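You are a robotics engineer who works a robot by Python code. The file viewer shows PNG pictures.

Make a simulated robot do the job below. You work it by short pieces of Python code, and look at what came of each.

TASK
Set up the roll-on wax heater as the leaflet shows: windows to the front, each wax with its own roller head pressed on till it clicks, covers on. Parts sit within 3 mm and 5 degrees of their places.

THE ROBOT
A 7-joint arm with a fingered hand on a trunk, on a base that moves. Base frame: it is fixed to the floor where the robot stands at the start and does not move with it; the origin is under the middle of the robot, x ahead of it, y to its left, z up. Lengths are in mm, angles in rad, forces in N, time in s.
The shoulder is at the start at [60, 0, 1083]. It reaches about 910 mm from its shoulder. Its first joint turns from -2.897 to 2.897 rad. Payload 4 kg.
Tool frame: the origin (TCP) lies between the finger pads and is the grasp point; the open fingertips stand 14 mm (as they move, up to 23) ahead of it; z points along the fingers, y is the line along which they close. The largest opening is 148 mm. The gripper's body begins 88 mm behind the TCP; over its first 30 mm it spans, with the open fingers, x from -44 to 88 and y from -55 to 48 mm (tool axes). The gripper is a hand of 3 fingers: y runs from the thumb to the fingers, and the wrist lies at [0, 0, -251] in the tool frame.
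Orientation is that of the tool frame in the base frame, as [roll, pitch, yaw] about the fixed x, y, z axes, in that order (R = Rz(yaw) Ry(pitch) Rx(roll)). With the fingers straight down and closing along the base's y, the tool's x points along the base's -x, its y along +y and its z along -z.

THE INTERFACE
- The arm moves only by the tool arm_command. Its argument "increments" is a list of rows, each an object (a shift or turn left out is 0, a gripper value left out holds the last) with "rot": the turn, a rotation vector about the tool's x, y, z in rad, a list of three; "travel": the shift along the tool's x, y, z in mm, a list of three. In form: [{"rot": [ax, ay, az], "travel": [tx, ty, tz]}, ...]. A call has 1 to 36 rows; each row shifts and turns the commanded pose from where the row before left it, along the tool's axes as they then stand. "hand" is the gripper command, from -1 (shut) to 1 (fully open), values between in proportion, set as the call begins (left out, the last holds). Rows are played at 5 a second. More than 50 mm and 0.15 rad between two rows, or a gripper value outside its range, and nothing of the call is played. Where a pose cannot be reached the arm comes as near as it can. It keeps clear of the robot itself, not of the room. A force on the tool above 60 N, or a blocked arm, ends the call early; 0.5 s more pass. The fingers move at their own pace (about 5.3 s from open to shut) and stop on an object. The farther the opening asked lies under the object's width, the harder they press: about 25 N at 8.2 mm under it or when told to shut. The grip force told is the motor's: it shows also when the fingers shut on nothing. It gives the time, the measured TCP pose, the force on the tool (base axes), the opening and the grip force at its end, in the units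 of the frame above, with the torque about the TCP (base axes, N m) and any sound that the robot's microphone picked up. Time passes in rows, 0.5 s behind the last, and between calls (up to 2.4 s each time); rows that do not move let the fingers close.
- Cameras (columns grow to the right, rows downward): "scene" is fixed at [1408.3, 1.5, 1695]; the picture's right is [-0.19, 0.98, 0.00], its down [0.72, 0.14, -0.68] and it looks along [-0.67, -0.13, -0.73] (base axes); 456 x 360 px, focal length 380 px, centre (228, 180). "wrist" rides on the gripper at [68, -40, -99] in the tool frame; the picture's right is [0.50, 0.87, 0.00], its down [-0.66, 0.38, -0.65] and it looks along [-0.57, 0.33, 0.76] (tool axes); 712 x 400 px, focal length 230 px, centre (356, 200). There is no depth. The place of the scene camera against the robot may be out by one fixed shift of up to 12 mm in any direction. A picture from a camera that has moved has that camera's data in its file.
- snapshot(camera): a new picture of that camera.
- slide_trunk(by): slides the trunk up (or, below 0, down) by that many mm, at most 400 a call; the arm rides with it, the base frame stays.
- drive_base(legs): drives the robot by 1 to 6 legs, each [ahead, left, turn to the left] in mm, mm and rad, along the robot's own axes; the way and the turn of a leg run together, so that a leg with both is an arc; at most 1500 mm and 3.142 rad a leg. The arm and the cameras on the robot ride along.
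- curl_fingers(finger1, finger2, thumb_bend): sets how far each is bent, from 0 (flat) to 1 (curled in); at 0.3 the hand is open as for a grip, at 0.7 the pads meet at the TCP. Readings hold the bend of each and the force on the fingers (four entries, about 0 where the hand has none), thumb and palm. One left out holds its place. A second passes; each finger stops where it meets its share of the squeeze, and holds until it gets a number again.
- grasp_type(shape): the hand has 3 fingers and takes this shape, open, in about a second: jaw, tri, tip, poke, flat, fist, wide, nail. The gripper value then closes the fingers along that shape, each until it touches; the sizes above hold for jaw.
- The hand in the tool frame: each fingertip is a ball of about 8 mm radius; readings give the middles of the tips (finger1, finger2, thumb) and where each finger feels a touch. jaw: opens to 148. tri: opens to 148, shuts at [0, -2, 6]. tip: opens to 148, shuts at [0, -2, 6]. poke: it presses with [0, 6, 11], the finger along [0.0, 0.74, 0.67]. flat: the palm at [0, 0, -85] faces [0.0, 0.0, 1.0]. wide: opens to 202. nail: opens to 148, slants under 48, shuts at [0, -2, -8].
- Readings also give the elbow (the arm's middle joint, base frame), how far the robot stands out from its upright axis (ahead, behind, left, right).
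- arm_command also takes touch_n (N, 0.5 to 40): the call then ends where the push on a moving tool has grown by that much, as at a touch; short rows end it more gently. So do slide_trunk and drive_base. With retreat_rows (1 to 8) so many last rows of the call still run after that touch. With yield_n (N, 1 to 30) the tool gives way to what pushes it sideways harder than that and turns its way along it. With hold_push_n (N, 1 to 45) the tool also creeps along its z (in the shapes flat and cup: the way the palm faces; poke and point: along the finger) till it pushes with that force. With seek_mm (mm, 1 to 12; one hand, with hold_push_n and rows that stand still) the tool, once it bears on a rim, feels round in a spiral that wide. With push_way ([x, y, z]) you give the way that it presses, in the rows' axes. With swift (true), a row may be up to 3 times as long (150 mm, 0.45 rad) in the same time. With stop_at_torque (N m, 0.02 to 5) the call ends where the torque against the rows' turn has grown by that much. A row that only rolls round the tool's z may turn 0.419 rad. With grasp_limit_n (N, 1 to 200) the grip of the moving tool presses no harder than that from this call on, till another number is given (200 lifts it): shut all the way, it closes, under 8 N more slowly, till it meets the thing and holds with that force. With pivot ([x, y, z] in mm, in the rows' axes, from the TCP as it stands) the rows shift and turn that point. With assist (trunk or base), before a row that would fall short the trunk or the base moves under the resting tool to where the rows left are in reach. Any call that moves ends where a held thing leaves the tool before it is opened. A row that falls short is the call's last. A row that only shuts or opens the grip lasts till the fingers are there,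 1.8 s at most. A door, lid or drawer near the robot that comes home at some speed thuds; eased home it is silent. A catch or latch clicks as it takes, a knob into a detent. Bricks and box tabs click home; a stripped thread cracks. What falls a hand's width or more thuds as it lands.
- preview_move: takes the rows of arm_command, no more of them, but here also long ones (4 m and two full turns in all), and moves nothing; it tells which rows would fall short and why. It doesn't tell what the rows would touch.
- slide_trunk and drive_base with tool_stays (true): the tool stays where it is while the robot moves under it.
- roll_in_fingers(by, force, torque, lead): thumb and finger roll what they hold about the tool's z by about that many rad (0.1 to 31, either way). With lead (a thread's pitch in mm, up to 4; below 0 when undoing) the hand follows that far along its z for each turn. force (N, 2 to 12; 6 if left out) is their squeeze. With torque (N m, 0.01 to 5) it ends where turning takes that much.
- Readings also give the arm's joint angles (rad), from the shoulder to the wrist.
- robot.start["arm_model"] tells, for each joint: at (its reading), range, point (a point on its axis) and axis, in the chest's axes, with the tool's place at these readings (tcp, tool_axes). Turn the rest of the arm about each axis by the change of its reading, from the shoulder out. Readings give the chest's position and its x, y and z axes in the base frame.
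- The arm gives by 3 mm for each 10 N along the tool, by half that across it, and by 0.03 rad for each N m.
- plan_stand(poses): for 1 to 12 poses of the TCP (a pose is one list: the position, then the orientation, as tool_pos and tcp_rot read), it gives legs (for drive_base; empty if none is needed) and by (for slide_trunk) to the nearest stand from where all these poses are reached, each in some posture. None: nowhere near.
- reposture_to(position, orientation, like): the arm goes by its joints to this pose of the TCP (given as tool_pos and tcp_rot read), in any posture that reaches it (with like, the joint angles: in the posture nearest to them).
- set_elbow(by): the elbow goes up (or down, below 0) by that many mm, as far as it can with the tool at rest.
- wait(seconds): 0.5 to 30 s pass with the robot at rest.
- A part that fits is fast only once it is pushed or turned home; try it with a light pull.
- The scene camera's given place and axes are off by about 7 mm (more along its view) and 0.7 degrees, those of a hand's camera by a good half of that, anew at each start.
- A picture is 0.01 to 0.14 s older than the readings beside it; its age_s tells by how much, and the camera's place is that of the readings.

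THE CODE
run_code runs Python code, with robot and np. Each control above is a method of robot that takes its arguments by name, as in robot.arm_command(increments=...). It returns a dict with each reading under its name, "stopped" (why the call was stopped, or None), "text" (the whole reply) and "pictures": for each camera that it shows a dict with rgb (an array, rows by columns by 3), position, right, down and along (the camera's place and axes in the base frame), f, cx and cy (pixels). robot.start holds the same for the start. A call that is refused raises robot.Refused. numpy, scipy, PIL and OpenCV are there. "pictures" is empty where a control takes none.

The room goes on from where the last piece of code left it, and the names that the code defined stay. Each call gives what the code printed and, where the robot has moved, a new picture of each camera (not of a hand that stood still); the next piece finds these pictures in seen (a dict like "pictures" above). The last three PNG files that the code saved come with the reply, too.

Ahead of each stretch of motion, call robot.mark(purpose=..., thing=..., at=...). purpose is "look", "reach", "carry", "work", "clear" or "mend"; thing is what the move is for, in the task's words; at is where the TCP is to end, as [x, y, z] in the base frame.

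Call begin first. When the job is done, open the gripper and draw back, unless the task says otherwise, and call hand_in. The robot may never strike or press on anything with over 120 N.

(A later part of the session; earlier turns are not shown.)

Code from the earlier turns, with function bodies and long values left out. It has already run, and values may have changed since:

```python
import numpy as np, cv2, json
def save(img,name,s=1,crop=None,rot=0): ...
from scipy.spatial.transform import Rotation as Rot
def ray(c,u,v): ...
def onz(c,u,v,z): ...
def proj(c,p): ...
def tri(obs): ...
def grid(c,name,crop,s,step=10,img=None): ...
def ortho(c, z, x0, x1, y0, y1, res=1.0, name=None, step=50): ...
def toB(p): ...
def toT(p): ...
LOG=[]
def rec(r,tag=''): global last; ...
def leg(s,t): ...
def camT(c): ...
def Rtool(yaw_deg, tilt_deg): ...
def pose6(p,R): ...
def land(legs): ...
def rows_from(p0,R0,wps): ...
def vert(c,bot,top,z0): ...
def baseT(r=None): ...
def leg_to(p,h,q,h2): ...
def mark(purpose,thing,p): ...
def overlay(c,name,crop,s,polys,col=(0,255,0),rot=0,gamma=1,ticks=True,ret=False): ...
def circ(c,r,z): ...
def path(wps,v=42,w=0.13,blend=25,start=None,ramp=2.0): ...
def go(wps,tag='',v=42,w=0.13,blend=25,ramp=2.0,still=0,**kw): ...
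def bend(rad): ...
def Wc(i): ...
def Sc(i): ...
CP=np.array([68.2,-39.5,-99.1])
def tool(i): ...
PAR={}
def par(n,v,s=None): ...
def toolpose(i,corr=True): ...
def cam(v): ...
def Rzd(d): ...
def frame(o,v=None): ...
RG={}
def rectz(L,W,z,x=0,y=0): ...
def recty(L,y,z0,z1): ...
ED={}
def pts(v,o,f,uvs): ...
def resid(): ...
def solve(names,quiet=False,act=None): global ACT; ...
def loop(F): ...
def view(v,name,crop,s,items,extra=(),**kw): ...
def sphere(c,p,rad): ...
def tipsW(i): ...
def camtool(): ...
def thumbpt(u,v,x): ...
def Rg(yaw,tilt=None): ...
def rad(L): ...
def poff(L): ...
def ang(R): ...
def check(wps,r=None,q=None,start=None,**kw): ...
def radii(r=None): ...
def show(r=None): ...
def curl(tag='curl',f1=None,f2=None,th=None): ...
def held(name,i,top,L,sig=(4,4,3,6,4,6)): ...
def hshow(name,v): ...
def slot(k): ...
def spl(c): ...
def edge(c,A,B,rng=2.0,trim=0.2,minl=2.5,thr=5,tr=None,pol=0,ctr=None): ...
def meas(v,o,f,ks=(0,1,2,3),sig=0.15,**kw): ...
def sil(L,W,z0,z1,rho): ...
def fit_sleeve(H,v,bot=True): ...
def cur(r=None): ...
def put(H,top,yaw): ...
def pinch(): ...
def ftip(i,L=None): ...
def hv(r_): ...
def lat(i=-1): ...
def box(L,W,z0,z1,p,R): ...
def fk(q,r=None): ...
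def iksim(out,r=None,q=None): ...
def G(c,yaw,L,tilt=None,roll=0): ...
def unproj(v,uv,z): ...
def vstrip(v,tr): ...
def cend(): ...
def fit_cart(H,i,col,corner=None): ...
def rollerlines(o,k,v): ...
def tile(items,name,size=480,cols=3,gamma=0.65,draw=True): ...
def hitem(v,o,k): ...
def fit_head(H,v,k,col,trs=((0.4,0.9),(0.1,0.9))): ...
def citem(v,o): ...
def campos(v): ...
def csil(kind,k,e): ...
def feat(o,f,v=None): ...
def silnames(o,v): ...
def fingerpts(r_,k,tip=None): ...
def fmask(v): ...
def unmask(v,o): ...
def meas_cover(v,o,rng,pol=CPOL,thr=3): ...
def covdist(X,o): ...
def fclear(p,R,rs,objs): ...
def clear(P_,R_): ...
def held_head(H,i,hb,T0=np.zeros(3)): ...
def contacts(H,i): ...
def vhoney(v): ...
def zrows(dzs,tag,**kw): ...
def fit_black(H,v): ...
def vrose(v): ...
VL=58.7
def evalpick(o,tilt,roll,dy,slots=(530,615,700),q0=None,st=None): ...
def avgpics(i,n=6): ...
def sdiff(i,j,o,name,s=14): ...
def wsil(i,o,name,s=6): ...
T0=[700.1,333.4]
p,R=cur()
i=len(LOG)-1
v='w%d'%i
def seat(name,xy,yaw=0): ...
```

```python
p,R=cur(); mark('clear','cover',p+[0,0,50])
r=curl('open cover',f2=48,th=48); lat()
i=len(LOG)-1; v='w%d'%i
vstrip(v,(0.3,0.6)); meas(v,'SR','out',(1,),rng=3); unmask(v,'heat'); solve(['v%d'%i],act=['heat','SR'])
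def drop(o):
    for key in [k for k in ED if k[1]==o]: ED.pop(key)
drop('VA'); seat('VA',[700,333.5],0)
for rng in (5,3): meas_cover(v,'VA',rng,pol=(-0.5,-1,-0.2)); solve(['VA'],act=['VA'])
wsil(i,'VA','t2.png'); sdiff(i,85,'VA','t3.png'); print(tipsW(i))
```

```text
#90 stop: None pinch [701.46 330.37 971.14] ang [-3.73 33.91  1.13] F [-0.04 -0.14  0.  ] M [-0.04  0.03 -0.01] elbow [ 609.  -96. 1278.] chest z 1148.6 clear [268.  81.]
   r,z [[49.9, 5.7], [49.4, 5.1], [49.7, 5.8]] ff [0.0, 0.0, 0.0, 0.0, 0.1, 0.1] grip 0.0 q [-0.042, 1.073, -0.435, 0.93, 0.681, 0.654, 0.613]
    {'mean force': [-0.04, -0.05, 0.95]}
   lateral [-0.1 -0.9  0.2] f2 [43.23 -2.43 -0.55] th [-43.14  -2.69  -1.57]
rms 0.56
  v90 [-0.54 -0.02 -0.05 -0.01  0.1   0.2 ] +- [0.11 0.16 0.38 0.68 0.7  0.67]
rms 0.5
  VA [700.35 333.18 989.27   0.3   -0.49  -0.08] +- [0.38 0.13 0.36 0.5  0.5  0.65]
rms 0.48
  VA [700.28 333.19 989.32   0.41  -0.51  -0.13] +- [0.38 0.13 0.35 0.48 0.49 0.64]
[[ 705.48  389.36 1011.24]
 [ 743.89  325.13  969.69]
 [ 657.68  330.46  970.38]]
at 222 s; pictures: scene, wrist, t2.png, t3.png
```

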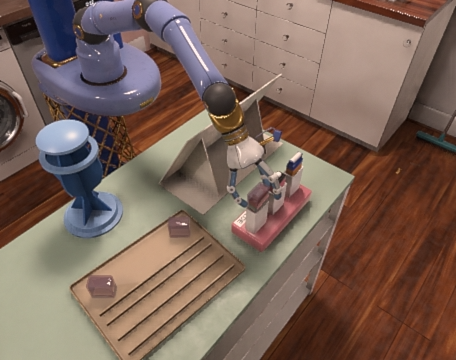

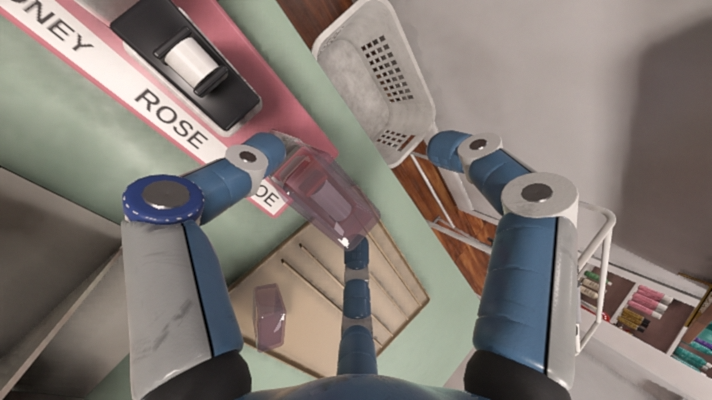

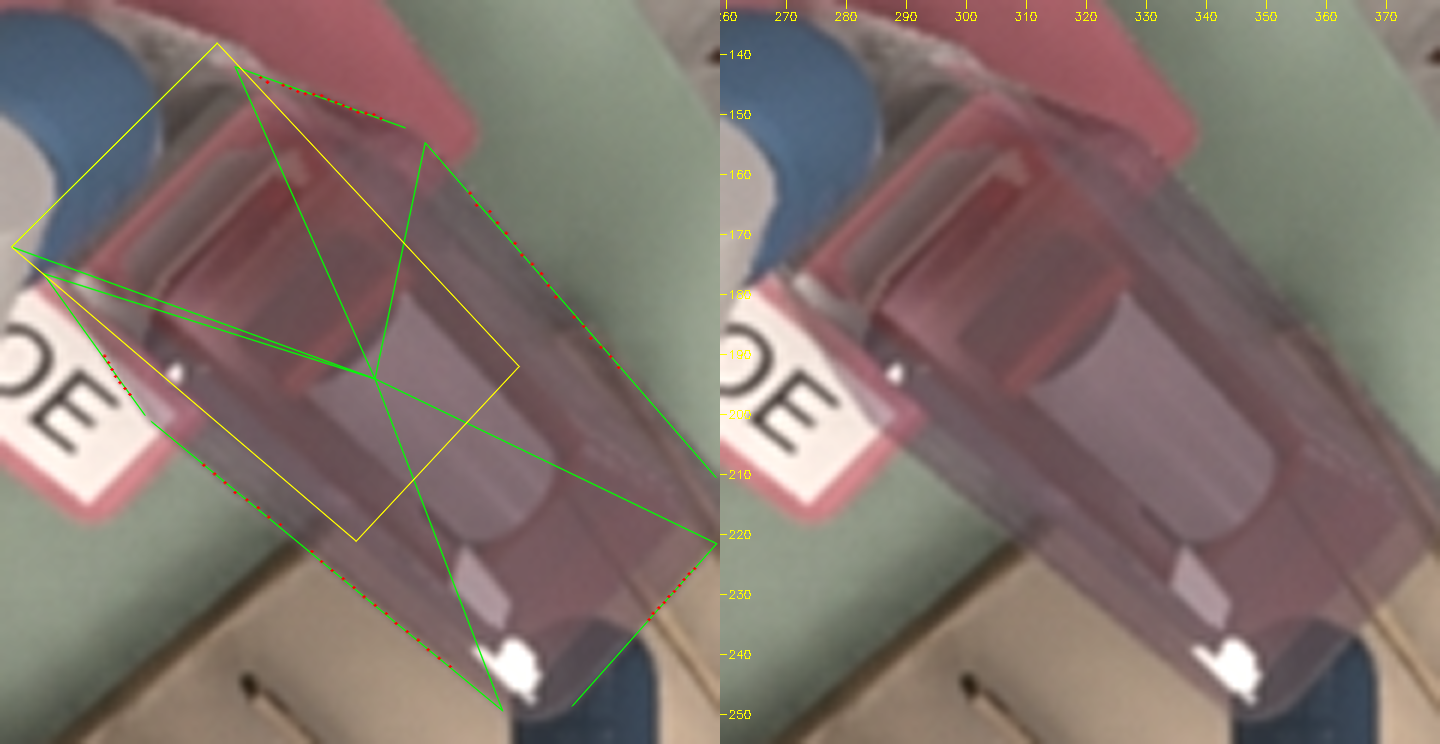

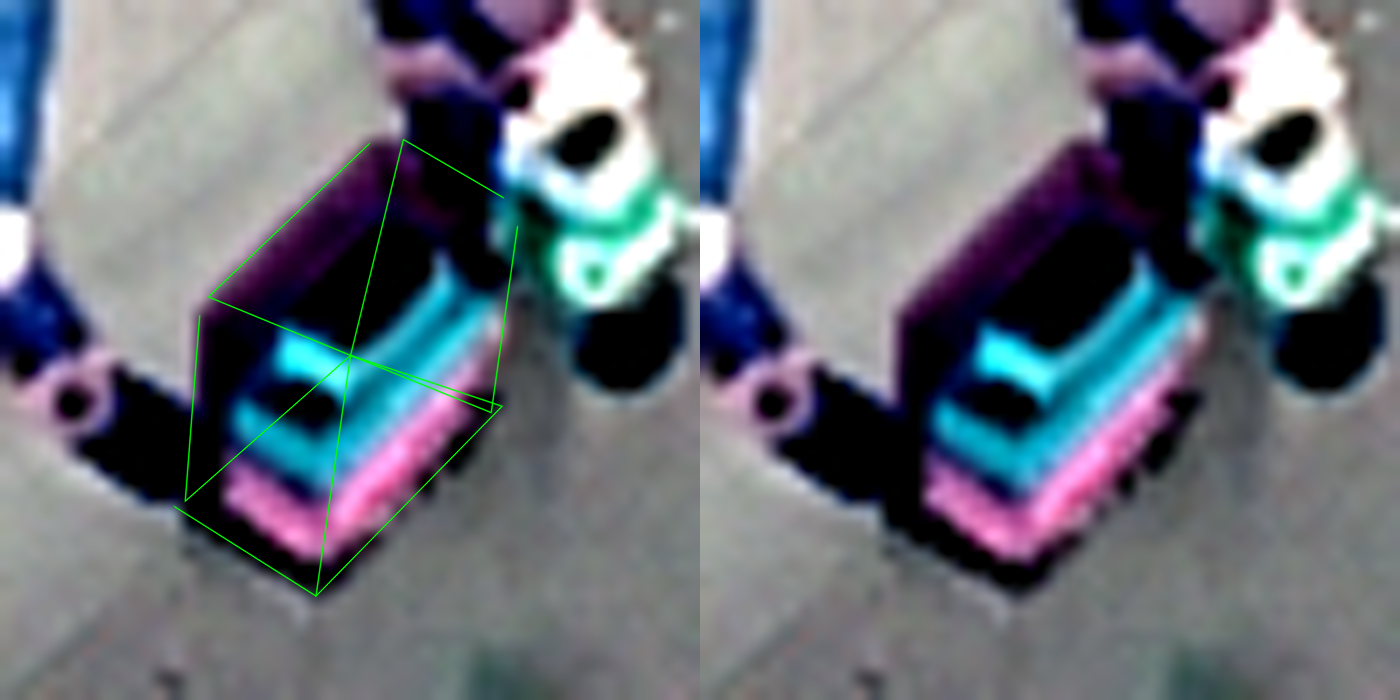

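```python
for r_ in (40,44,48): print(r_,fingerpts(r_,2).round(1).tolist())
for j in range(8,36):
    print(j,LOG[j]['tag'],tipsW(j)[1:].round(1).tolist(),LOG[j]['finger forces'])
```

```text
40 [[0.0, -40.0, 6.0], [0.0, -45.5, -19.0], [0.0, -60.4, -48.4], [0.0, -36.0, -95.0]]
44 [[0.0, -44.0, 6.0], [0.0, -48.6, -19.3], [0.0, -62.3, -49.2], [0.0, -36.0, -95.0]]
48 [[0.0, -48.0, 6.0], [0.0, -51.6, -19.5], [0.0, -63.5, -49.8], [0.0, -36.0, -95.0]]
8 curl [[1148.5, 270.3, 992.8], [1091.6, 200.6, 959.8]] [0.1, 0.0, 0.1, 0.0, 0.1, 0.1]
9 in3 [[1139.4, 284.6, 942.5], [1043.3, 295.8, 942.7]] [0.0, 0.0, 0.0, 0.0, 0.1, 0.0]
10 down [[1137.3, 292.1, 901.8], [1041.2, 303.2, 901.7]] [0.0, 0.0, 0.0, 0.0, 0.0, 0.0]
11 grip [[1128.4, 300.9, 905.3], [1057.3, 308.9, 907.3]] [0.1, 12.7, 0.0, 0.1, 12.5, 0.0]
12 hover [[738.7, 333.8, 967.0], [667.6, 335.3, 969.6]] [0.0, 12.8, 0.0, 0.0, 12.9, 0.0]
13 insert [[735.6, 335.6, 917.0], [664.9, 333.8, 917.6]] [0.0, 13.2, 0.1, 0.1, 13.2, 0.1]
14 open [[743.5, 329.3, 913.8], [651.2, 328.7, 911.4]] [0.0, 0.1, 0.0, 0.1, 0.0, 0.1]
15 pre2 [[1027.0, 303.5, 921.5], [936.7, 314.8, 920.5]] [0.1, 0.0, 0.1, 0.0, 0.0, 0.1]
16 down [[1024.7, 306.6, 905.4], [934.3, 317.9, 904.3]] [0.0, 0.0, 0.1, 0.0, 0.0, 0.0]
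17 grip [[1016.1, 315.2, 909.4], [946.2, 321.6, 908.2]] [0.0, 10.8, 0.0, 0.1, 10.8, 0.1]
18 spot [[1131.4, -55.3, 914.9], [1198.7, -72.8, 915.9]] [0.0, 11.5, 0.0, 0.1, 11.6, 0.0]
19 setdown [[1132.3, -52.7, 903.3], [1202.0, -71.2, 903.5]] [0.1, 5.4, 0.0, 0.1, 5.2, 0.0]
20 open [[1121.6, -44.9, 898.0], [1212.4, -68.8, 898.6]] [0.0, 0.1, 0.0, 0.0, 0.0, 0.0]
21 regrip [[1211.6, -76.6, 918.7], [1121.0, -52.0, 919.4]] [0.1, 0.0, 0.1, 0.0, 0.0, 0.0]
22 down [[1212.4, -78.3, 896.6], [1121.8, -53.7, 896.8]] [0.0, 0.0, 0.1, 0.0, 0.0, 0.1]
23 grip [[1205.3, -66.6, 902.4], [1136.6, -51.1, 900.9]] [0.0, 8.0, 0.0, 0.1, 8.0, 0.0]
24 hover [[650.6, 331.5, 963.7], [578.4, 331.5, 963.2]] [0.1, 8.1, 0.0, 0.0, 8.2, 0.0]
25 insert [[652.2, 332.9, 916.9], [580.9, 334.2, 913.5]] [0.1, 8.0, 0.0, 0.0, 9.6, 0.1]
26 open [[661.4, 327.9, 916.1], [566.8, 329.4, 908.9]] [0.0, 1.1, 0.0, 0.0, 0.0, 0.1]
27 pre1 [[921.8, 324.6, 930.3], [826.9, 328.0, 920.4]] [0.0, 0.0, 0.0, 0.0, 0.0, 0.0]
28 down [[915.5, 321.5, 904.4], [827.2, 332.2, 902.9]] [0.1, 0.1, 0.0, 0.0, 0.1, 0.1]
29 grip [[906.5, 326.7, 906.9], [836.3, 334.1, 905.8]] [0.1, 10.4, 0.0, 0.1, 10.3, 0.0]
30 lift [[870.4, 321.4, 1058.1], [799.9, 325.3, 1056.9]] [0.0, 11.0, 0.1, 0.0, 10.9, 0.0]
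31 drive4 [[731.8, 322.0, 1057.1], [661.4, 325.9, 1056.0]] [0.1, 11.0, 0.0, 0.0, 11.0, 0.0]
32 hover [[565.3, 333.5, 964.0], [494.7, 333.7, 963.0]] [0.0, 11.0, 0.0, 0.0, 11.0, 0.0]
33 insert [[564.8, 332.0, 917.1], [494.4, 333.5, 915.7]] [0.0, 10.3, 0.1, 0.1, 9.5, 0.1]
34 open [[574.6, 327.7, 913.6], [487.0, 330.5, 911.8]] [0.1, 0.6, 0.1, 0.1, 0.0, 0.0]
35 preA [[1011.1, 222.8, 931.9], [931.4, 231.1, 931.4]] [0.0, 0.0, 0.0, 0.0, 0.0, 0.0]
at 222 s; pictures: none, as the robot has not moved
```

```python
seat('VY',PAR['SY'][:2]); seat('VR',PAR['SR'][:2])
def ev2(o,tilt,roll,dy,slot,nb,d0=11,st=None,q0=None):
    dep=d0+37*abs(np.tan(np.radians(roll))); c=np.r_[PAR[o][:2],PAR['zco'][0]-dep]; yw=PAR[o][2]+dy
    t=G(c,yw,VL,tilt,roll); st=st or cur()
    _,out=path([(st[0]+[0,0,50],st[1]),G([800,280,1030],yw*0.4,VL,tilt,roll),G(c+[5,10,150],yw,VL,tilt,roll),t],blend=0,start=st); res=iksim(out,None,q0); q,P_,R_=res[-1]
    cl=np.array([clear(a,b) for _,a,b in res]).min(0)
    u=G([slot,331,1050-dep],dy-3,VL,tilt,roll); rs=round(np.linalg.norm(u[0]-251*u[1][:,2]-P_[1]))
    u=G([slot,331,989.5-dep],dy-3,VL,tilt,roll); rs2=round(np.linalg.norm(u[0]-251*u[1][:,2]-P_[1]))
    print(o,tilt,roll,dy,'arm',np.round(cl),'reach',round(np.linalg.norm(P_[5]-P_[1])),'q567',q[4:],'min q6',round(min(x[0][5] for x in res),2),'slot reach',rs,rs2,'nb',fclear(*u,[50,46,46],nb),'own',fclear(*t,[50,43,43],[o]))
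for a in [(28,15,0),(28,15,4),(28,12,8),(28,15,8),(30,15,8),(30,18,4),(32,18,4),(32,20,0),(34,20,0),(30,15,4),(26,10,0),(24,8,0),(24,0,0),(20,0,0),(36,22,0)]: ev2('co1',*a,530,['VR'])
for a in [(42,0,-8),(40,0,-8),(38,0,-10),(40,-3,-8),(38,-3,-8),(38,-5,-8),(36,-5,-10),(38,-3,-12)]: ev2('co3',*a,614.7,['VA','VY'],d0=10)
```

```text
co1 28 15 0 arm [92. 22.] reach 513 q567 [1.05 0.1  0.59] min q6 0.1 slot reach 645 637 nb [54.4  1.4 84.1] own [40.7 -1.4 -2.5]
co1 28 15 4 arm [85. 28.] reach 514 q567 [1.09 0.12 0.46] min q6 0.12 slot reach 649 641 nb [57.5 -1.9 83.3] own [41.2 -1.5 -2.9]
co1 28 12 8 arm [90. 26.] reach 519 q567 [1.02 0.17 0.49] min q6 0.17 slot reach 653 645 nb [63.6 -4.6 83.9] own [42.2 -1.3 -2.6]
co1 28 15 8 arm [78. 33.] reach 516 q567 [1.12 0.14 0.34] min q6 0.14 slot reach 653 646 nb [60.6 -5.5 82.3] own [41.5 -1.8 -3.6]
co1 30 15 8 arm [78. 29.] reach 509 q567 [1.13 0.02 0.26] min q6 0.02 slot reach 645 637 nb [60.  -4.7 82.4] own [41.1 -1.8 -3.7]
co1 30 18 4 arm [67. 30.] reach 504 q567 [ 1.13 -0.09  0.22] min q6 -0.09 slot reach 639 633 nb [53.8 -1.6 81.7] own [39.7 -2.  -4.1]
co1 32 18 4 arm [63. 26.] reach 498 q567 [ 1.01 -0.2   0.28] min q6 -0.2 slot reach 631 624 nb [53.2 -0.8 81.9] own [39.3 -2.  -4.1]
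co1 32 20 0 arm [61. 23.] reach 494 q567 [ 0.94 -0.26  0.39] min q6 -0.26 slot reach 625 619 nb [47.9  2.3 81.6] own [37.5 -2.4 -4.3]
co1 34 20 0 arm [63. 18.] reach 489 q567 [ 0.84 -0.32  0.48] min q6 -0.32 slot reach 617 611 nb [47.3  2.9 81.8] own [37.  -2.4 -4.2]
co1 30 15 4 arm [86. 23.] reach 508 q567 [1.07 0.   0.41] min q6 0.0 slot reach 640 633 nb [57.  -1.2 83.4] own [40.8 -1.5 -3. ]
co1 26 10 0 arm [111.  16.] reach 528 q567 [0.9  0.27 0.86] min q6 0.27 slot reach 657 649 nb [59.4  1.7 86.2] own [42.7 -0.7 -1.1]
co1 24 8 0 arm [117.  17.] reach 538 q567 [0.84 0.37 0.96] min q6 0.37 slot reach 667 658 nb [61.3  2.2 86.7] own [43.6 -0.5 -0.6]
co1 24 0 0 arm [126.  -1.] reach 554 q567 [0.69 0.49 1.17] min q6 0.49 slot reach 673 664 nb [66.3  5.8 87.2] own [45.5 -0.1 -0.1]
co1 20 0 0 arm [126.   9.] reach 568 q567 [0.67 0.6  1.19] min q6 0.6 slot reach 691 681 nb [66.3  5.8 87.2] own [45.7 -0.1 -0.1]
co1 36 22 0 arm [49. 18.] reach 481 q567 [ 0.73 -0.42  0.51] min q6 -0.42 slot reach 607 603 nb [44.2  3.4 80.9] own [35.3 -2.8 -5. ]
co3 42 0 -8 arm [22. 63.] reach 602 q567 [0.83 0.27 1.  ] min q6 0.27 slot reach 595 588 nb [63.6  9.2  2.9] own [46.2 -0.5 -0.5]
co3 40 0 -8 arm [21. 67.] reach 608 q567 [0.81 0.33 1.04] min q6 0.33 slot reach 603 596 nb [63.2  9.2  3.2] own [46.  -0.5 -0.5]
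co3 38 0 -10 arm [26. 72.] reach 616 q567 [0.78 0.42 1.14] min q6 0.42 slot reach 612 605 nb [61.4  9.7  3.3] own [45.6 -0.8 -0.7]
co3 40 -3 -8 arm [32. 66.] reach 612 q567 [0.76 0.37 1.12] min q6 0.37 slot reach 605 598 nb [64.   9.4  0.4] own [44.9 -0.8 -0.6]
co3 38 -3 -8 arm [31. 71.] reach 618 q567 [0.74 0.43 1.14] min q6 0.43 slot reach 613 606 nb [63.6  9.4  0.8] own [44.8 -0.8 -0.6]
co3 38 -5 -8 arm [37. 70.] reach 621 q567 [0.71 0.46 1.19] min q6 0.46 slot reach 615 607 nb [64.2  9.5 -1.4] own [44.1 -1.1 -0.6]
co3 36 -5 -10 arm [39. 75.] reach 630 q567 [0.68 0.55 1.27] min q6 0.55 slot reach 625 617 nb [62.2  9.8 -1.6] own [43.9 -1.5 -0.8]
co3 38 -3 -12 arm [40. 71.] reach 623 q567 [0.72 0.48 1.28] min q6 0.48 slot reach 617 609 nb [60.6 10.2  0.1] own [44.4 -1.5 -1. ]
at 222 s; pictures: none, as the robot has not moved
```

```python
print(sorted([(round(LOG[j]['joint angles'][5],2),round(LOG[j]['joint angles'][4],2),j,LOG[j]['tag']) for j in range(len(LOG))])[:8])
print([(j,np.round(clear(*fk(LOG[j]['joint angles'],LOG[j])))[1]) for j in range(9,len(LOG)) if clear(*fk(LOG[j]['joint angles'],LOG[j]))[1]<40])
for a in [(32,5,14),(32,8,12),(30,8,12),(30,5,14),(30,10,12),(30,10,10),(29,12,10),(31,10,14),(32,12,12),(34,15,10),(34,18,6),(33,15,10)]: ev2('co1',*a,530,['VR'],d0=10)
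```

```text
[(0.36, 0.97, 75, 'down'), (0.36, 0.97, 76, 'half'), (0.4, 0.95, 74, 'preK'), (0.41, 1.25, 42, 'down'), (0.41, 1.25, 43, 'grip'), (0.43, 0.97, 77, 'level'), (0.43, 0.97, 78, 'grip'), (0.44, 1.23, 41, 'preR')]
[(25, np.float64(35.0)), (26, np.float64(35.0)), (84, np.float64(39.0)), (85, np.float64(39.0))]
co1 32 5 14 arm [107.  10.] reach 511 q567 [0.9  0.08 0.5 ] min q6 0.08 slot reach 640 631 nb [73.8 -0.2 85. ] own [43.3 -1.4 -2.1]
co1 32 8 12 arm [99. 15.] reach 509 q567 [0.95 0.04 0.44] min q6 0.04 slot reach 639 631 nb [69.8 -3.2 84.6] own [42.9 -1.3 -2.4]
co1 30 8 12 arm [100.  18.] reach 516 q567 [0.95 0.14 0.49] min q6 0.14 slot reach 648 640 nb [70.1 -3.  84.6] own [43.  -1.3 -2.4]
co1 30 5 14 arm [109.  13.] reach 518 q567 [0.89 0.16 0.55] min q6 0.16 slot reach 648 640 nb [74.   0.2 85.1] own [43.3 -1.4 -2.1]
co1 30 10 12 arm [92. 23.] reach 514 q567 [1.01 0.12 0.4 ] min q6 0.12 slot reach 648 640 nb [68.4 -5.  83.9] own [42.6 -1.5 -2.8]
co1 30 10 10 arm [95. 20.] reach 514 q567 [0.99 0.11 0.47] min q6 0.11 slot reach 646 639 nb [66.9 -4.  84.4] own [42.8 -1.3 -2.4]
co1 29 12 10 arm [87. 27.] reach 516 q567 [1.04 0.14 0.4 ] min q6 0.14 slot reach 651 643 nb [65.3 -5.7 83.5] own [42.4 -1.5 -2.9]
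co1 31 10 14 arm [87. 24.] reach 511 q567 [1.03 0.07 0.3 ] min q6 0.07 slot reach 646 638 nb [69.6 -6.1 83.3] own [42.3 -1.8 -3.1]
co1 32 12 12 arm [82. 25.] reach 506 q567 [ 1.05 -0.02  0.24] min q6 -0.02 slot reach 640 633 nb [66.  -6.6 83. ] own [42.  -1.7 -3.4]
co1 34 15 10 arm [63. 25.] reach 497 q567 [ 0.97 -0.21  0.19] min q6 -0.21 slot reach 630 623 nb [60.9 -4.9 82.1] own [41.  -1.9 -3.8]
co1 34 18 6 arm [54. 25.] reach 493 q567 [ 0.92 -0.28  0.26] min q6 -0.28 slot reach 625 619 nb [54.6 -1.9 81.6] own [39.6 -2.1 -4.2]
co1 33 15 10 arm [65. 27.] reach 500 q567 [ 1.03 -0.16  0.16] min q6 -0.16 slot reach 634 627 nb [61.2 -5.3 82.1] own [41.1 -1.9 -3.8]
at 222 s; pictures: none, as the robot has not moved
```

```python
def armview(i,name,crop=(130,20,330,230),s=5):
    c=cam('s%d'%i); P_,R_=fk(LOG[i]['joint angles'],LOG[i]); polys=[]
    def circ(X,rr):
        d=X-c['position']; d/=np.linalg.norm(d); u=np.cross(d,[0,0,1]); u/=np.linalg.norm(u); w=np.cross(d,u); t=np.linspace(0,2*np.pi,40)
        return X+rr*(np.cos(t)[:,None]*u+np.sin(t)[:,None]*w)
    for X,rr in ((P_[3],55),(P_[4],45),((P_[3]+P_[4])/2,45),(P_[5],39),((P_[4]+P_[5])/2,39),(P_[6],48),(P_[7]-R_[:,2]*110,48),(P_[7]+R_@CP,22)): polys.append(circ(X,rr))
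    polys.append((np.array([[325.5,136,1069],[745.5,136,1069],[745.5,-14,809]]),(255,0,0)))
    overlay(c,name,crop,s,polys)
armview(i,'t.png')
T1,RO1,DY1=29,13,7
dep1=10+37*np.tan(np.radians(RO1)); c1=np.r_[PAR['co1'][:2],PAR['zco'][0]-dep1]; y1=PAR['co1'][2]+DY1
ev2('co1',T1,RO1,DY1,530,['VR'],d0=10)
p,R=cur()
wps=[(p+[0,0,55],R),G([790,290,1025],-18,VL,30,5),G(c1+[10,15,130],y1+3,VL,T1,RO1),G(c1+[0,0,48],y1,VL,T1,RO1)]
res=check(wps,blend=18,v=36,w=0.12)
for q,P_,R_ in res: print(q,np.round(clear(P_,R_)),(P_[-1]+R_@poff(VL)).round(),fclear(P_[-1],R_,[50,49.5,49.5],['VA']))
```

```text
co1 29 13 7 arm [88. 25.] reach 514 q567 [1.05 0.11 0.44] min q6 0.11 slot reach 648 640 nb [62.1 -3.8 83.8] own [42.2 -1.4 -2.6]
rows 13 clear blue/leaf [94. 30.] max reach 627 end elbow [ 673. -140. 1343.] q [ 0.21  0.85 -0.27  1.62  1.01  0.24  0.56]
[-0.05  1.06 -0.44  0.92  0.68  0.67  0.62] [272.  86.] [701. 330. 981.] [44.8  5.8  5. ]
[-0.05  1.04 -0.46  0.9   0.66  0.72  0.65] [279. 100.] [ 702.  330. 1006.] [63.  14.5 13.7]
[-0.04  1.01 -0.48  0.89  0.66  0.77  0.68] [278. 105.] [ 716.  323. 1024.] [74.3 36.3 26.3]
[-0.01  1.   -0.5   0.92  0.66  0.78  0.72] [265.  98.] [ 744.  311. 1026.] [75.7 60.4 29. ]
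[ 0.02  0.99 -0.52  0.94  0.67  0.8   0.76] [249.  90.] [ 772.  297. 1025.] [88.9 88.8 31.8]
[ 0.04  0.95 -0.53  1.03  0.69  0.76  0.77] [225.  79.] [ 795.  278. 1019.] [104.7 114.4  43. ]
[ 0.04  0.89 -0.52  1.19  0.73  0.68  0.76] [194.  60.] [ 810.  253. 1007.] [117.  138.4  61. ]
[ 0.06  0.84 -0.5   1.33  0.78  0.59  0.75] [162.  48.] [824. 228. 995.] [136.2 165.1  84.7]
[ 0.08  0.8  -0.48  1.45  0.83  0.52  0.73] [131.  46.] [837. 203. 982.] [160.3 192.  110.2]
[ 0.12  0.79 -0.44  1.53  0.89  0.44  0.69] [110.  45.] [844. 186. 960.] [175.4 208.5 126.6]
[ 0.15  0.82 -0.37  1.58  0.95  0.35  0.63] [102.  38.] [841. 178. 929.] [178.1 212.  130.4]
[ 0.19  0.84 -0.3   1.61  0.99  0.27  0.58] [95. 32.] [838. 174. 903.] [178.8 213.6 132.2]
[ 0.21  0.85 -0.27  1.62  1.01  0.24  0.56] [94. 30.] [837. 172. 893.] [179.1 214.2 132.8]
at 222 s; pictures: t.png
```

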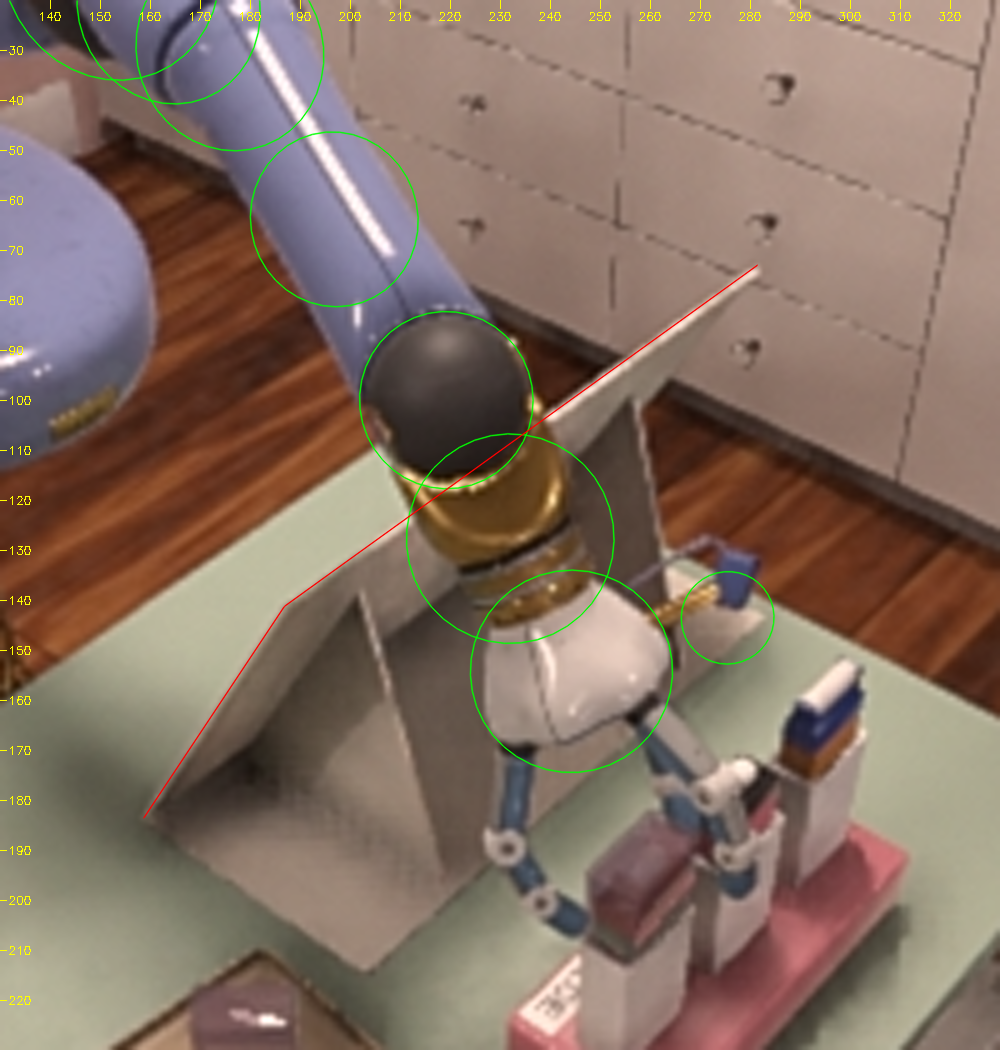

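```python
TILT=T1; RG0=Rg(0).T
mark('reach','cover',G(c1,y1,VL,T1,RO1)[0])
wps=[(p+[0,0,58],R),G([795,290,1027],-18,VL,30,5),G(c1+[14,18,130],y1+3,VL,T1,RO1),G(c1+[0,0,44],y1,VL,T1,RO1)]
r=go(wps,'above co1',blend=18,v=32,w=0.11,hand=hv(52)); lat()
i=len(LOG)-1; v='w%d'%i
meas_cover(v,'co1',3); solve(['v%d'%i],act=['co1'])
wsil(i,'co1','t2.png'); armview(i,'t.png',(110,40,310,260))
print(tipsW(i))
```

```text
#91 stop: None pinch [837.31 170.56 888.04] ang [-41.82  29.07  13.12] F [-0.35 -0.19 -0.3 ] M [ 0.02 -0.06 -0.01] elbow [ 681. -143. 1344.] chest z 1148.6 clear [91. 31.]
   r,z [[52.0, 6.1], [51.8, 5.7], [51.1, 6.3]] ff [0.1, 0.0, 0.0, 0.0, 0.0, 0.0] grip 0.1 q [0.244, 0.855, -0.225, 1.62, 0.979, 0.209, 0.564]
   lateral [0.7 0.2 0.1] f2 [44.76 -4.13 -1.95] th [-44.3   -3.27  -2.15]
rms 0.55
  v91 [ 0.59  0.63 -0.17  0.12 -0.09  0.01] +- [0.16 0.15 0.34 0.7  0.7  0.7 ]
[[887.34 213.3  922.46]
 [867.3  139.35 875.81]
 [803.2  197.85 895.83]]
at 226 s; pictures: scene, wrist, t2.png, t.png
```

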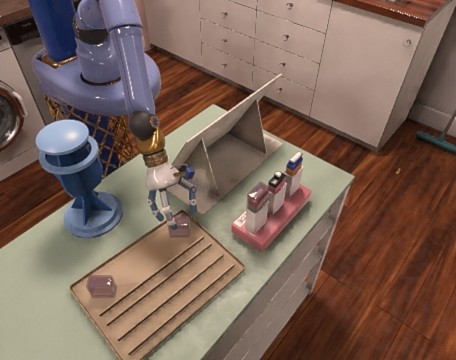

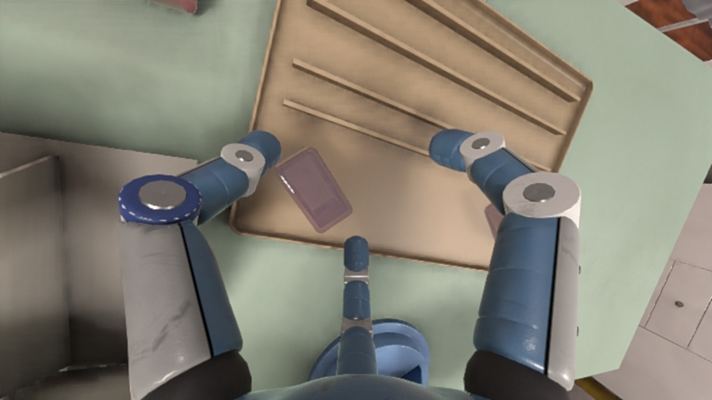

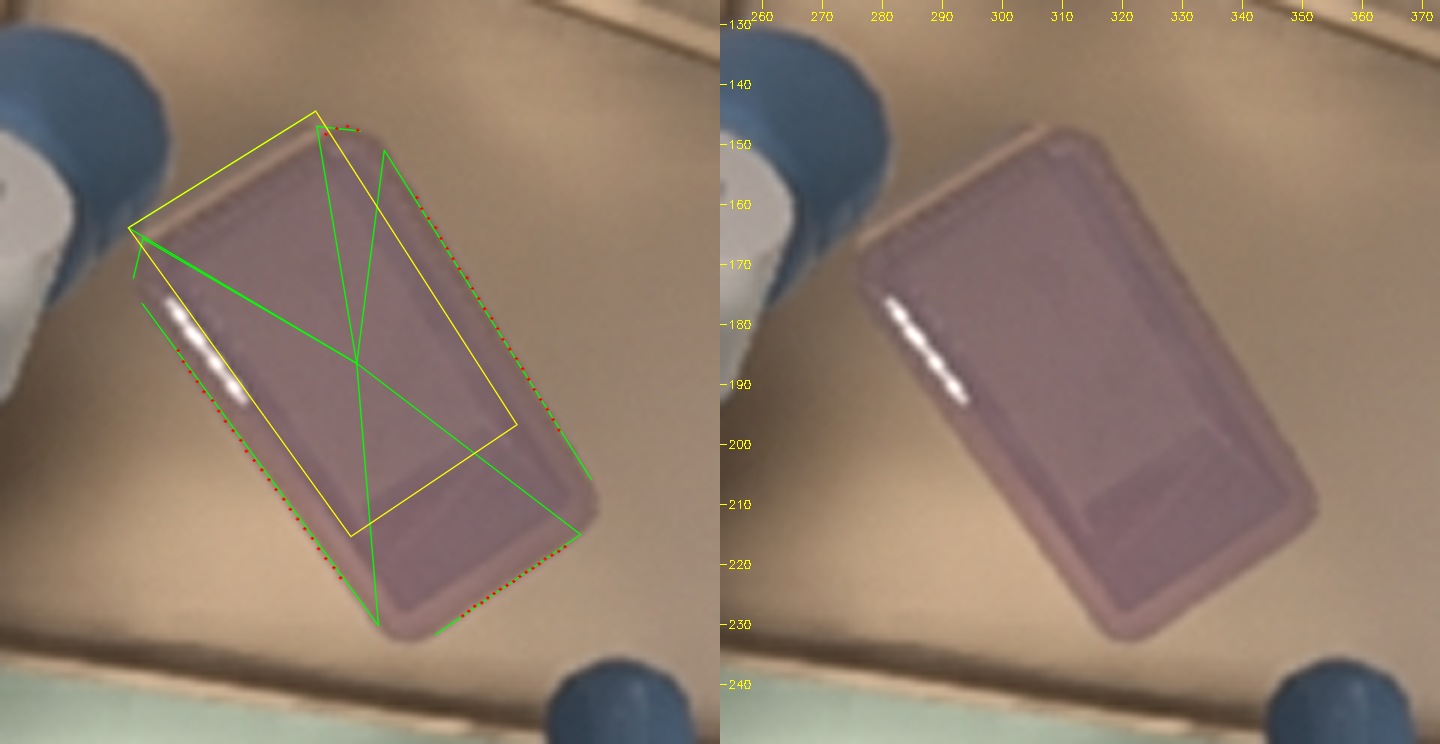

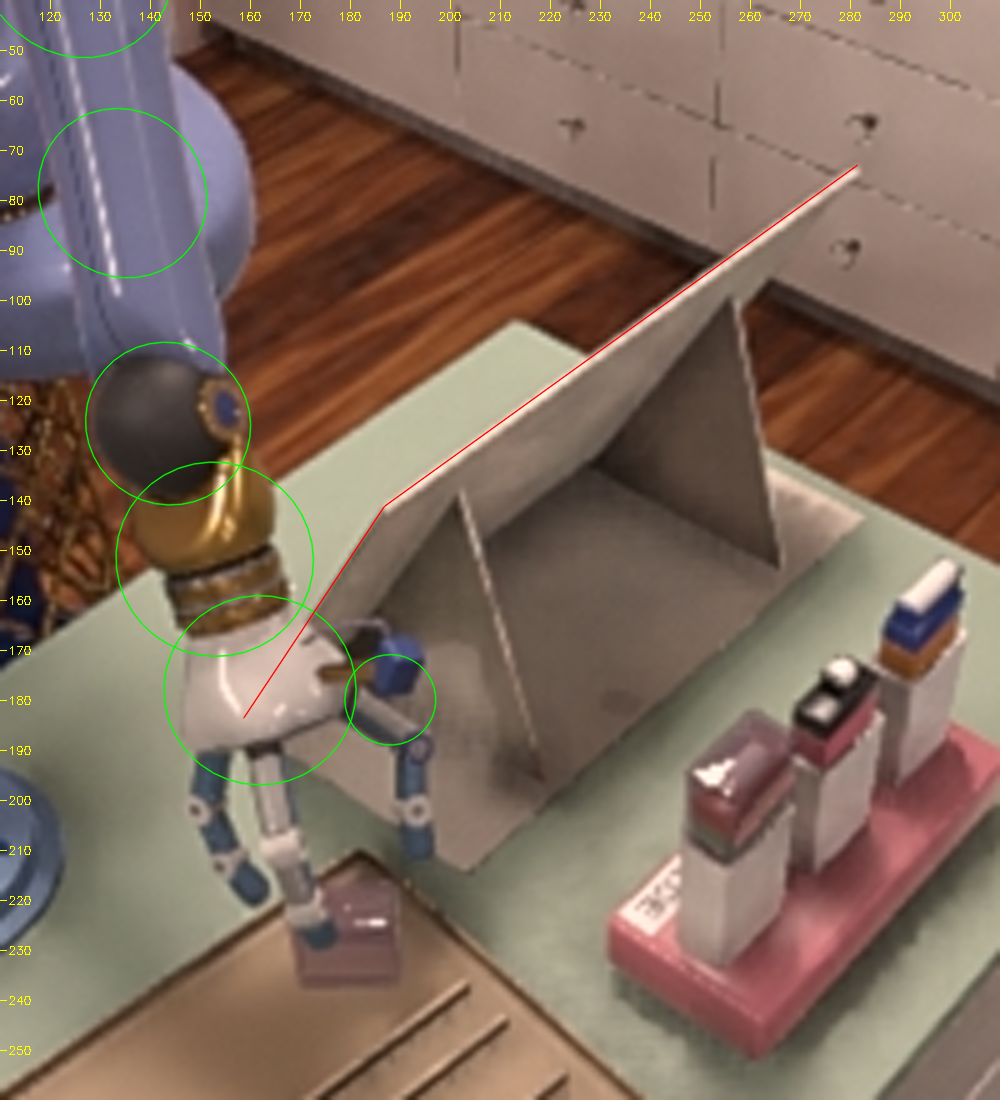

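```python
check([G(c1,y1,VL,T1,RO1)],v=5)
r=go([G(c1+[-0.5,-0.5,0],y1,VL,T1,RO1)],'down co1',v=5,touch_n=4); lat()
i=len(LOG)-1; v='w%d'%i
meas_cover(v,'co1',3); solve(['v%d'%i],act=['co1']); p_,R_=frame('co1'); print(((tipsW(i)-p_)@R_).round(1))
if r['stopped'] is None and max(r['finger forces'])<0.6:
    r=curl('grip',f2=37.5,th=39); lat()
    i=len(LOG)-1; v='w%d'%i
    def held_at(H,o,j,shift=(0,3,1.5),dyaw=3):
        p,R=toolpose(j); po,Ro=frame(o); RG[H]=RG0; A=R@RG0
        par(H,np.r_[A.T@(po-p)+shift,np.degrees(Rot.from_matrix(Rzd(dyaw)@A.T@Ro).as_rotvec())],(3,3,2,5,3,5))
    held_at('HV1','co1',i-1)
    wsil(i,'HV1','t2.png'); sdiff(i,i-1,'HV1','t3.png')
```

```text
rows 11 clear blue/leaf [88. 25.] max reach 514 end elbow [ 706. -134. 1318.] q [ 0.33  0.94 -0.09  1.59  1.01  0.11  0.48]
#92 stop: None pinch [836.67 170.98 845.37] ang [-41.81  29.06  13.07] F [-0.11  0.62 -0.5 ] M [ 0.   -0.02  0.05] elbow [ 708. -134. 1317.] chest z 1148.6 clear [87. 26.]
   r,z [[52.0, 6.1], [51.8, 5.7], [51.1, 6.3]] ff [0.0, 0.0, 0.0, 0.0, 0.1, 0.0] grip 0.1 q [0.344, 0.939, -0.08, 1.597, 1.005, 0.101, 0.476]
   lateral [0.7 0.2 0.1] f2 [44.76 -4.13 -1.95] th [-44.3   -3.27  -2.15]
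rms 0.55
  v92 [-0.12  0.89 -0.23  0.01  0.1   0.02] +- [0.11 0.12 0.35 0.7  0.7  0.7 ]
[[  0.8  64.9  16.3]
 [ 43.3   1.1 -30.3]
 [-42.9  -8.6 -10.4]]
#93 stop: None pinch [836.6  171.07 845.41] ang [-41.77  29.07  13.07] F [ 0.01 -1.48 -0.9 ] M [ 0.    0.01 -0.03] elbow [ 708. -134. 1317.] chest z 1148.6 clear [87. 26.]
   r,z [[52.0, 6.1], [39.7, 5.4], [40.4, 6.6]] ff [0.0, 11.2, 0.0, 0.0, 11.2, 0.1] grip 11.0 q [0.344, 0.939, -0.08, 1.597, 1.005, 0.101, 0.476]
    {'mean force': [-0.2, 0.26, 0.26], 'touch': [None, [-31.9, 19.1, 7.9], [-1.4, -37.1, 1.3]]}
   lateral [ 0.7 -1.4  0.1] f2 [35.12  2.27  1.94] th [-35.04   1.56   0.18]
at 229 s; pictures: scene, wrist, t2.png, t3.png
```

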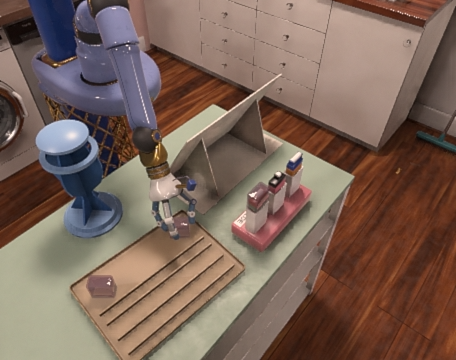

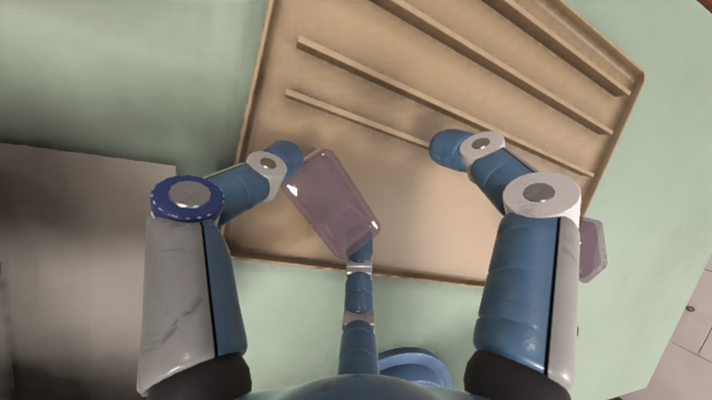

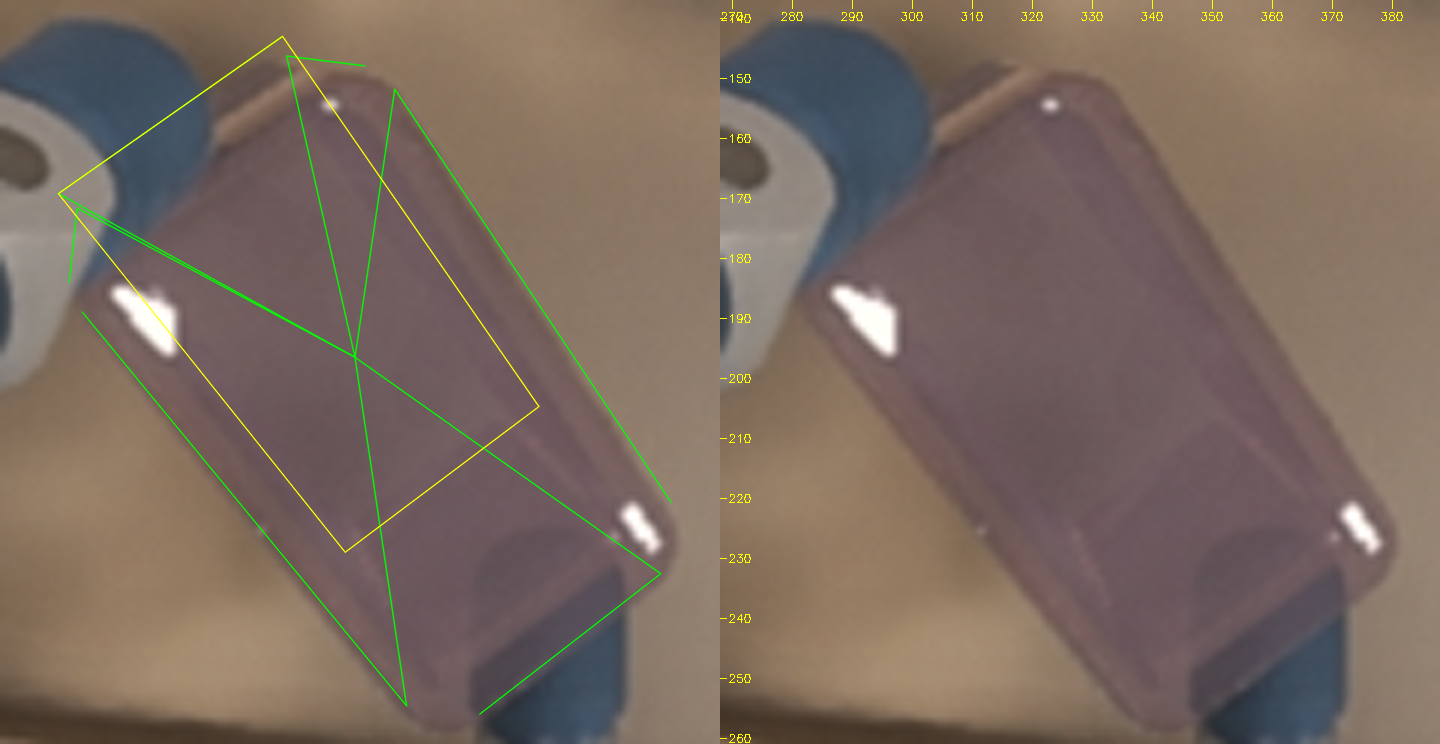

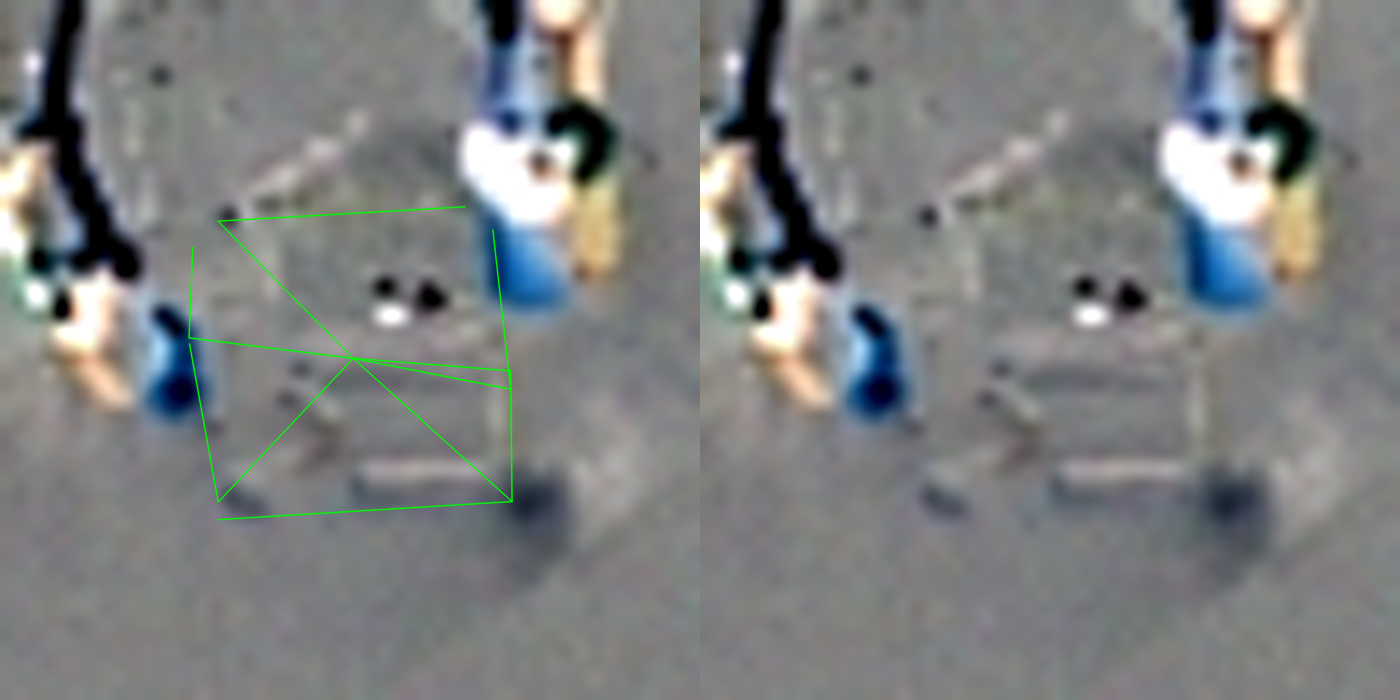

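```python
PAR['v%d'%i]=PAR['v%d'%(i-1)].copy()
for rng in (4,3): meas_cover(v,'HV1',rng); solve(['HV1'],act=['HV1'])
hshow('HV1',v); contacts('HV1',i)
print(PAR['SY'],PAR['CY'])
TY=[530.1,333.7]
p,R=cur()
wps=[(p+[8,10,85],R),put('HV1',[835,235,1015],-35),put('HV1',[750,280,1054],-8),put('HV1',[580,292,1054],0),put('HV1',[*TY,1049],0)]
res=check(wps,blend=20,v=34,w=0.11)
for q,P_,R_ in res: print(q,np.round(clear(P_,R_)),(P_[-1]+R_@RG['HV1']@PAR['HV1'][:3]).round())
print(ang(wps[-1][1])); st,out=path(wps,34,0.11,20); print(robot.preview_move(increments=rows_from(*st,out))['text'])
```

```text
rms 0.51
  HV1 [ -3.39 -12.74   4.83  -5.35 -12.54  -5.46] +- [0.34 0.32 0.78 2.65 0.41 0.66]
rms 0.51
  HV1 [ -4.   -13.04   4.38  -2.38 -17.07  -5.3 ] +- [0.35 0.49 0.8  4.31 1.25 0.86]
HV1 rel [ 0.11 -0.15  0.74 -3.46 -4.04 -1.34] world top [838.88 173.69 865.65] ypr [-46.67  -2.72  -4.12]
   tips in part frame [[31.9, 3.7, -28.7], [-35.3, -3.8, -10.1]]
[529.89 333.8  931.3   -0.36] [530.37 333.57 957.7   -0.09]
rows 19 clear blue/leaf [90. 27.] max reach 637 end elbow [ 585. -102. 1290.] q [-0.1   1.04 -0.25  0.79  0.69  0.85  0.71]
[ 0.31  0.92 -0.12  1.59  1.    0.13  0.5 ] [90. 27.] [840. 175. 875.]
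[ 0.25  0.89 -0.22  1.59  0.98  0.21  0.57] [95. 31.] [842. 178. 901.]
[ 0.18  0.85 -0.32  1.57  0.94  0.3   0.64] [99. 36.] [845. 182. 932.]
[ 0.17  0.82 -0.36  1.53  0.91  0.37  0.66] [111.  40.] [844. 193. 961.]
[ 0.19  0.81 -0.34  1.46  0.89  0.44  0.63] [122.  46.] [840. 211. 985.]
[ 0.21  0.81 -0.32  1.39  0.88  0.51  0.59] [136.  54.] [ 834.  229. 1007.]
[ 0.23  0.82 -0.29  1.32  0.86  0.58  0.55] [151.  57.] [ 820.  242. 1021.]
[ 0.23  0.83 -0.27  1.26  0.84  0.65  0.51] [168.  57.] [ 801.  252. 1030.]
[ 0.24  0.85 -0.24  1.19  0.82  0.72  0.47] [183.  61.] [ 782.  262. 1039.]
[ 0.24  0.88 -0.22  1.11  0.8   0.8   0.44] [197.  68.] [ 763.  272. 1047.]
[ 0.22  0.89 -0.21  1.06  0.78  0.84  0.42] [212.  72.] [ 740.  279. 1053.]
[ 0.18  0.88 -0.2   1.08  0.78  0.83  0.43] [228.  75.] [ 710.  283. 1054.]
[ 0.13  0.87 -0.2   1.1   0.77  0.81  0.44] [246.  77.] [ 678.  285. 1054.]
[ 0.08  0.86 -0.19  1.12  0.76  0.79  0.46] [264.  80.] [ 646.  287. 1054.]
[ 0.03  0.86 -0.19  1.12  0.75  0.78  0.49] [283.  83.] [ 614.  290. 1054.]
[-0.02  0.87 -0.2   1.09  0.74  0.77  0.53] [301.  88.] [ 584.  296. 1053.]
[-0.06  0.93 -0.22  0.99  0.72  0.8   0.6 ] [301. 100.] [ 557.  311. 1052.]
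[-0.09  1.   -0.24  0.85  0.7   0.84  0.68] [297. 113.] [ 537.  327. 1050.]
[-0.1   1.04 -0.25  0.79  0.69  0.85  0.71] [294. 118.] [ 530.  334. 1049.]
[ 5.82 32.27 16.92]
every row is in reach
fingertips at the last pose, as now bent (base frame): [[656.0, 92.0, 1066.0], [655.0, 28.0, 1019.0], [591.0, 53.0, 1038.0]]
at 229 s; pictures: scene, wrist
```

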